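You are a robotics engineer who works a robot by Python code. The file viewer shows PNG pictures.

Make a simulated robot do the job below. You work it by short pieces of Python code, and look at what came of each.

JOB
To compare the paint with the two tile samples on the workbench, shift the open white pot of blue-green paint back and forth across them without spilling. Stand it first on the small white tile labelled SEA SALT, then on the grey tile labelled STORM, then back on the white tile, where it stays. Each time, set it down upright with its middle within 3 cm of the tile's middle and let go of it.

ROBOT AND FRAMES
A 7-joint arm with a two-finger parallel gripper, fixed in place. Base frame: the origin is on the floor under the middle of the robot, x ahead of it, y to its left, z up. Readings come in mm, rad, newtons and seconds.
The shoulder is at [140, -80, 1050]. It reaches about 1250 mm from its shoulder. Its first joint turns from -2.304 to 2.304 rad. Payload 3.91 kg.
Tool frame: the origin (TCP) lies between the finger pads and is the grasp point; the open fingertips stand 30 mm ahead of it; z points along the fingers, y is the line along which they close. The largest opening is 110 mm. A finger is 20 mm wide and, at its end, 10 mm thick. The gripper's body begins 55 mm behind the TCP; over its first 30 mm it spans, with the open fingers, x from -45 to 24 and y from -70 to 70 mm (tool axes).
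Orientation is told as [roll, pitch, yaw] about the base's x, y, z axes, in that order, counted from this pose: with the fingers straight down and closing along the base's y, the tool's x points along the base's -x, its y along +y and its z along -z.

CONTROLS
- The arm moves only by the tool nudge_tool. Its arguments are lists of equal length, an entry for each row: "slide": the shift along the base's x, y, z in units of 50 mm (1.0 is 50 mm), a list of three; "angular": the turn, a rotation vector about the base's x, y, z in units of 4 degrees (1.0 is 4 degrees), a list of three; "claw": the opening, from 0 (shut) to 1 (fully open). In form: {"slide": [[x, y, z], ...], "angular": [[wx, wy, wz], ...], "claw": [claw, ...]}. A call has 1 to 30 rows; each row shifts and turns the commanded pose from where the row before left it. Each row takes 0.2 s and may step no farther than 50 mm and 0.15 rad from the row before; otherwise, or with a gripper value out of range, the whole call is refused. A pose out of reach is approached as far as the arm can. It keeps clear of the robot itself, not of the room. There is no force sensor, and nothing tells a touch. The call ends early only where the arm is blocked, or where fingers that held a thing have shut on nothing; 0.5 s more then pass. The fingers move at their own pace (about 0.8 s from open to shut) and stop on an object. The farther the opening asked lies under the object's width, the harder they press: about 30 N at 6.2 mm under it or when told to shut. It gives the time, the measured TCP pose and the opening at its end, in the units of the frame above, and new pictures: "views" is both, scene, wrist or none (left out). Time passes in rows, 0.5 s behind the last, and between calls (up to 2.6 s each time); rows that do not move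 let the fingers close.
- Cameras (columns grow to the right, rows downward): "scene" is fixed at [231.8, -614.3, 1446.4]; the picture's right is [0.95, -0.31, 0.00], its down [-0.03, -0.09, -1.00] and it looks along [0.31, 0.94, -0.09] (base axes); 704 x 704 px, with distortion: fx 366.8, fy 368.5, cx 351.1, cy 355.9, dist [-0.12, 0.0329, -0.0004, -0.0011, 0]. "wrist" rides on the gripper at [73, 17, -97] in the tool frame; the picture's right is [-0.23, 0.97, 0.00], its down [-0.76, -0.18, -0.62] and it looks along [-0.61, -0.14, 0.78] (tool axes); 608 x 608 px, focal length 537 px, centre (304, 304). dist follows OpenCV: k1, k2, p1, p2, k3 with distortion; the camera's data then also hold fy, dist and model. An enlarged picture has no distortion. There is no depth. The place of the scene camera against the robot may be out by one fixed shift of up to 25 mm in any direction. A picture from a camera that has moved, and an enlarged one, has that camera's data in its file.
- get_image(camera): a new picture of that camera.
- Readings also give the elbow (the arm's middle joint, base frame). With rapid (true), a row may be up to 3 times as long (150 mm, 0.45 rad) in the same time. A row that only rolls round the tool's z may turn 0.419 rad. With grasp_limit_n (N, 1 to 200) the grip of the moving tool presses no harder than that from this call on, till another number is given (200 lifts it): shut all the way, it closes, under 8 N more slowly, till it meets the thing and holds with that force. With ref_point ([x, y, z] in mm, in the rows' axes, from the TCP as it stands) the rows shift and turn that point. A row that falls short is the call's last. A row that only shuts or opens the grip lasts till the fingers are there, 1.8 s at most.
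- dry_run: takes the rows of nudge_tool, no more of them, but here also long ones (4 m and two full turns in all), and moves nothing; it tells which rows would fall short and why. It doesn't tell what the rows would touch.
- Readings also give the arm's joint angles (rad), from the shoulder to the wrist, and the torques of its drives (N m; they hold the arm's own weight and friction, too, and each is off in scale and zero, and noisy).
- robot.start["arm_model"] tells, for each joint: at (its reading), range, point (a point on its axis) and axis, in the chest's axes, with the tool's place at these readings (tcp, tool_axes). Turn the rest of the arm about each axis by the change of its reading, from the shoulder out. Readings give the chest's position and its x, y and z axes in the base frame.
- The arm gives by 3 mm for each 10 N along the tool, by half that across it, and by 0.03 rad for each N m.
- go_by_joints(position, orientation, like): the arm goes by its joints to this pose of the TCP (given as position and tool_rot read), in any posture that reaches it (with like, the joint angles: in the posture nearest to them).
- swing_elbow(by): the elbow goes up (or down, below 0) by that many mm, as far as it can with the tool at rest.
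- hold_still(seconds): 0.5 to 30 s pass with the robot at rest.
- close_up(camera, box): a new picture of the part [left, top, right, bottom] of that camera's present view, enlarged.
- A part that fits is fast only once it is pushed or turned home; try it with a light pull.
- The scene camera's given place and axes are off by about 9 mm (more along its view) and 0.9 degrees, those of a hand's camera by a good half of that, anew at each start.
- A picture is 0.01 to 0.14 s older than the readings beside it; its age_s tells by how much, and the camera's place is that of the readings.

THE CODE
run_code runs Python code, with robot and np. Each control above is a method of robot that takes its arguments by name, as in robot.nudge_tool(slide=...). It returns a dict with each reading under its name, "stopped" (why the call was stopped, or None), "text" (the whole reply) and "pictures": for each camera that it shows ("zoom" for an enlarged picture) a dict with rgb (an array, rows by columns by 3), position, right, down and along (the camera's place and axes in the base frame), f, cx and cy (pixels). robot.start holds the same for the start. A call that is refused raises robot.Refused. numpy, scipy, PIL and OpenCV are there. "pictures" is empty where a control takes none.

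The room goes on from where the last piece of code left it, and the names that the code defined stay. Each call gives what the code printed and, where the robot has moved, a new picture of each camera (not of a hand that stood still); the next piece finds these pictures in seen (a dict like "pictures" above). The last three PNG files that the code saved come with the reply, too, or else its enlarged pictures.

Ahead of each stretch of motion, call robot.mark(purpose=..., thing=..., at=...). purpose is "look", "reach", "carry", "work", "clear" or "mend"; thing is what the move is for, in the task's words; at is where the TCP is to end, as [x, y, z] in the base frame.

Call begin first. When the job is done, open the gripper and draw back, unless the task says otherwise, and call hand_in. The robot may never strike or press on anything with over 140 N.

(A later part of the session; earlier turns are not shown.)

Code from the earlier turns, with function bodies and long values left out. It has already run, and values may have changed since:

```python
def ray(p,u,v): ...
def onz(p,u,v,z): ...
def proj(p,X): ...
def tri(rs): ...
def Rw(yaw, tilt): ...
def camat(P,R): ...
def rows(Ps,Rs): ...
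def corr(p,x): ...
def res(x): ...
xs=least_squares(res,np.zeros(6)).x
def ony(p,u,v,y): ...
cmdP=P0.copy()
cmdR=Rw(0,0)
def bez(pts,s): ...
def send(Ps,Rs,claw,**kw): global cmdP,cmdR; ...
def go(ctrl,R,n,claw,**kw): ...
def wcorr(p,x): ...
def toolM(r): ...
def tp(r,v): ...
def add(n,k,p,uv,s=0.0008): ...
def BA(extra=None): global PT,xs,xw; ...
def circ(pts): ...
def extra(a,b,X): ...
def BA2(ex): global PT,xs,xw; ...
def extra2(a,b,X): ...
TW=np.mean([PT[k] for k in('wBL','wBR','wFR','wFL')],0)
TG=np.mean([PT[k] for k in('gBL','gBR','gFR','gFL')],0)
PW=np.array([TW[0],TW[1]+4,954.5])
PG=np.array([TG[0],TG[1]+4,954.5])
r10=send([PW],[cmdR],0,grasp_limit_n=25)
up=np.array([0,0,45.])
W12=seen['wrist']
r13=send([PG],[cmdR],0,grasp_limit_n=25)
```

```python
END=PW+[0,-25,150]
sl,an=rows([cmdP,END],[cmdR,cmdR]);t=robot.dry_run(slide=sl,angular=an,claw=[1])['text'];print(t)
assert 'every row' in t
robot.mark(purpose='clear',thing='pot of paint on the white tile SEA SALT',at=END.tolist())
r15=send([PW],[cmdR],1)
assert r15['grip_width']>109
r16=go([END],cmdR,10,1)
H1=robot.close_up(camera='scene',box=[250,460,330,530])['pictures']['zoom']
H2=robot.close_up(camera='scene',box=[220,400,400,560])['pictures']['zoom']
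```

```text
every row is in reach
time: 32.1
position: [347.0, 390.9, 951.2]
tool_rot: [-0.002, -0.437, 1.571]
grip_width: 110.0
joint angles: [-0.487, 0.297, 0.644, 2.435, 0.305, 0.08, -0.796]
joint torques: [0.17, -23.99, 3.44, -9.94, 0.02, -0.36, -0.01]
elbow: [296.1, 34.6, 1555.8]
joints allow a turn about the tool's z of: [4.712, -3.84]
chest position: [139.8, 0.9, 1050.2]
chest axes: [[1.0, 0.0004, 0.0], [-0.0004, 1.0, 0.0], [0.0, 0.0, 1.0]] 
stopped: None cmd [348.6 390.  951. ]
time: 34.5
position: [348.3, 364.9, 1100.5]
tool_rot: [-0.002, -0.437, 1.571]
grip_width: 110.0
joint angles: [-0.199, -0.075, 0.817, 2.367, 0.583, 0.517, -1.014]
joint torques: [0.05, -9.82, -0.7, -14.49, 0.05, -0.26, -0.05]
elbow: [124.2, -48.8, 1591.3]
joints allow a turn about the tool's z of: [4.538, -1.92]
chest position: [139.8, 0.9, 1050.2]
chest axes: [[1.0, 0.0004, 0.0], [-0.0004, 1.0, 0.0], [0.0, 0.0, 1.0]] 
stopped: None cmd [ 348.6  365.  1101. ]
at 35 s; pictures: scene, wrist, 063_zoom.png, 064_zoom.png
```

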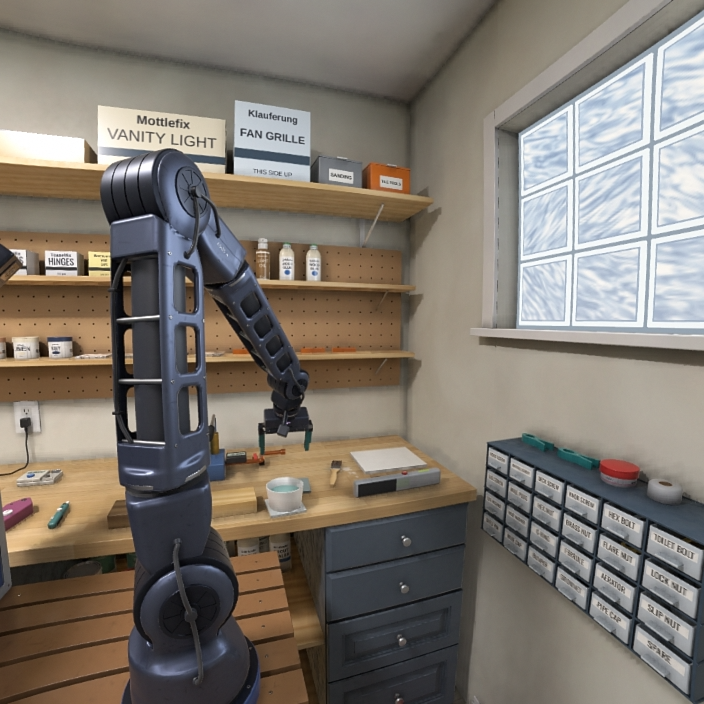

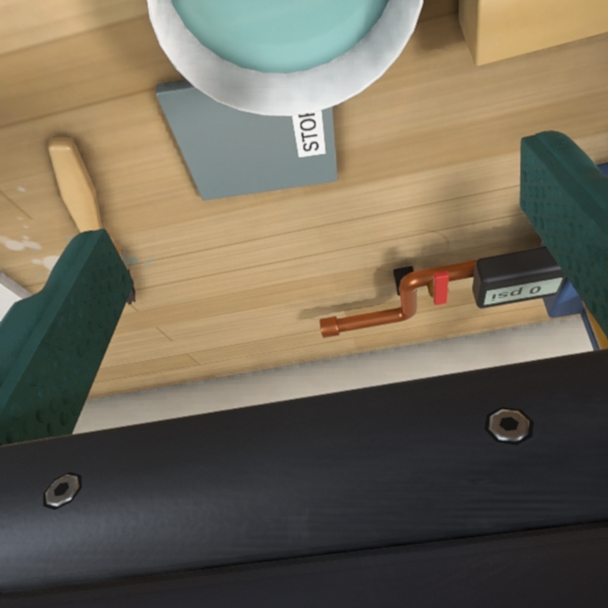

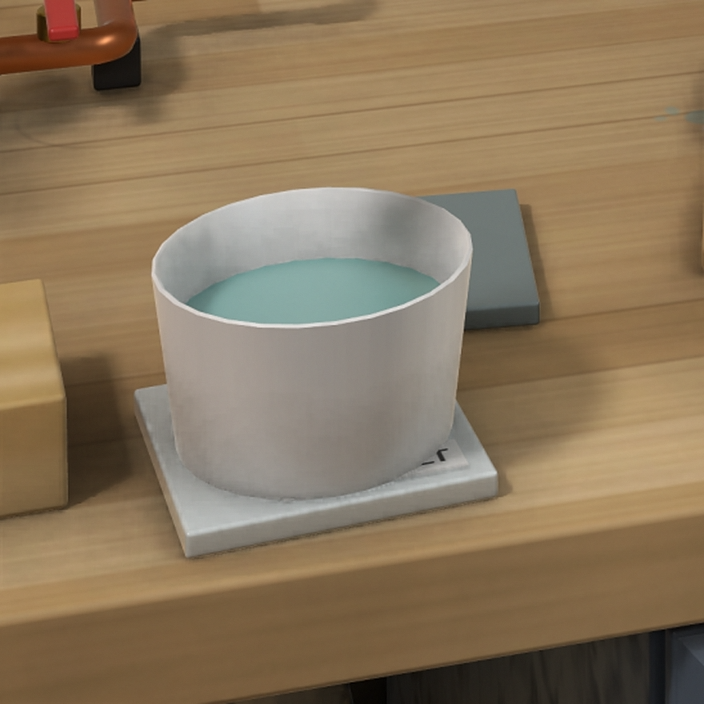

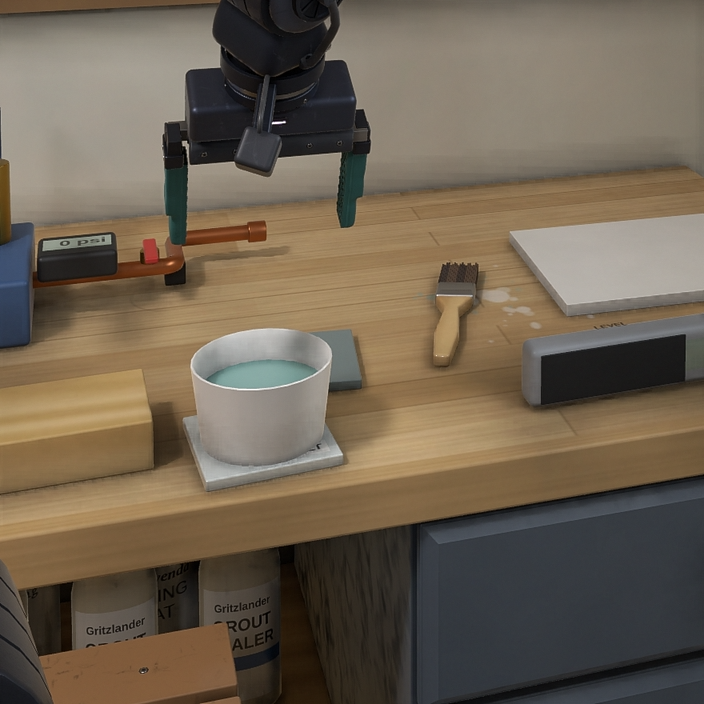

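```python
c=corr(H1,xs)
print('rim',circ([onz(c,*u,969.4) for u in [(152,268),(472,243),(330,187),(290,328),(190,313),(420,303),(220,207)]]),'tile',TW.round(1))
for z in (943,946,949):print('paint',z,[round(np.linalg.norm((onz(c,*u,z)-TW)[:2]),1) for u in [(188,303),(250,268),(330,258),(400,266),(440,283)]])
```

```text
rim (array([349.9, 387.1]), np.float64(52.2), np.float64(0.47)) tile [348.6 386.  909.8]
paint 943 [np.float64(50.0), np.float64(56.5), np.float64(56.2), np.float64(54.6), np.float64(52.6)]
paint 946 [np.float64(46.3), np.float64(50.4), np.float64(49.6), np.float64(49.1), np.float64(49.0)]
paint 949 [np.float64(43.2), np.float64(44.3), np.float64(43.1), np.float64(44.0), np.float64(46.0)]
at 35 s; pictures: none, as the robot has not moved
```

Request:
hand_in()

```text
Handed in.
```

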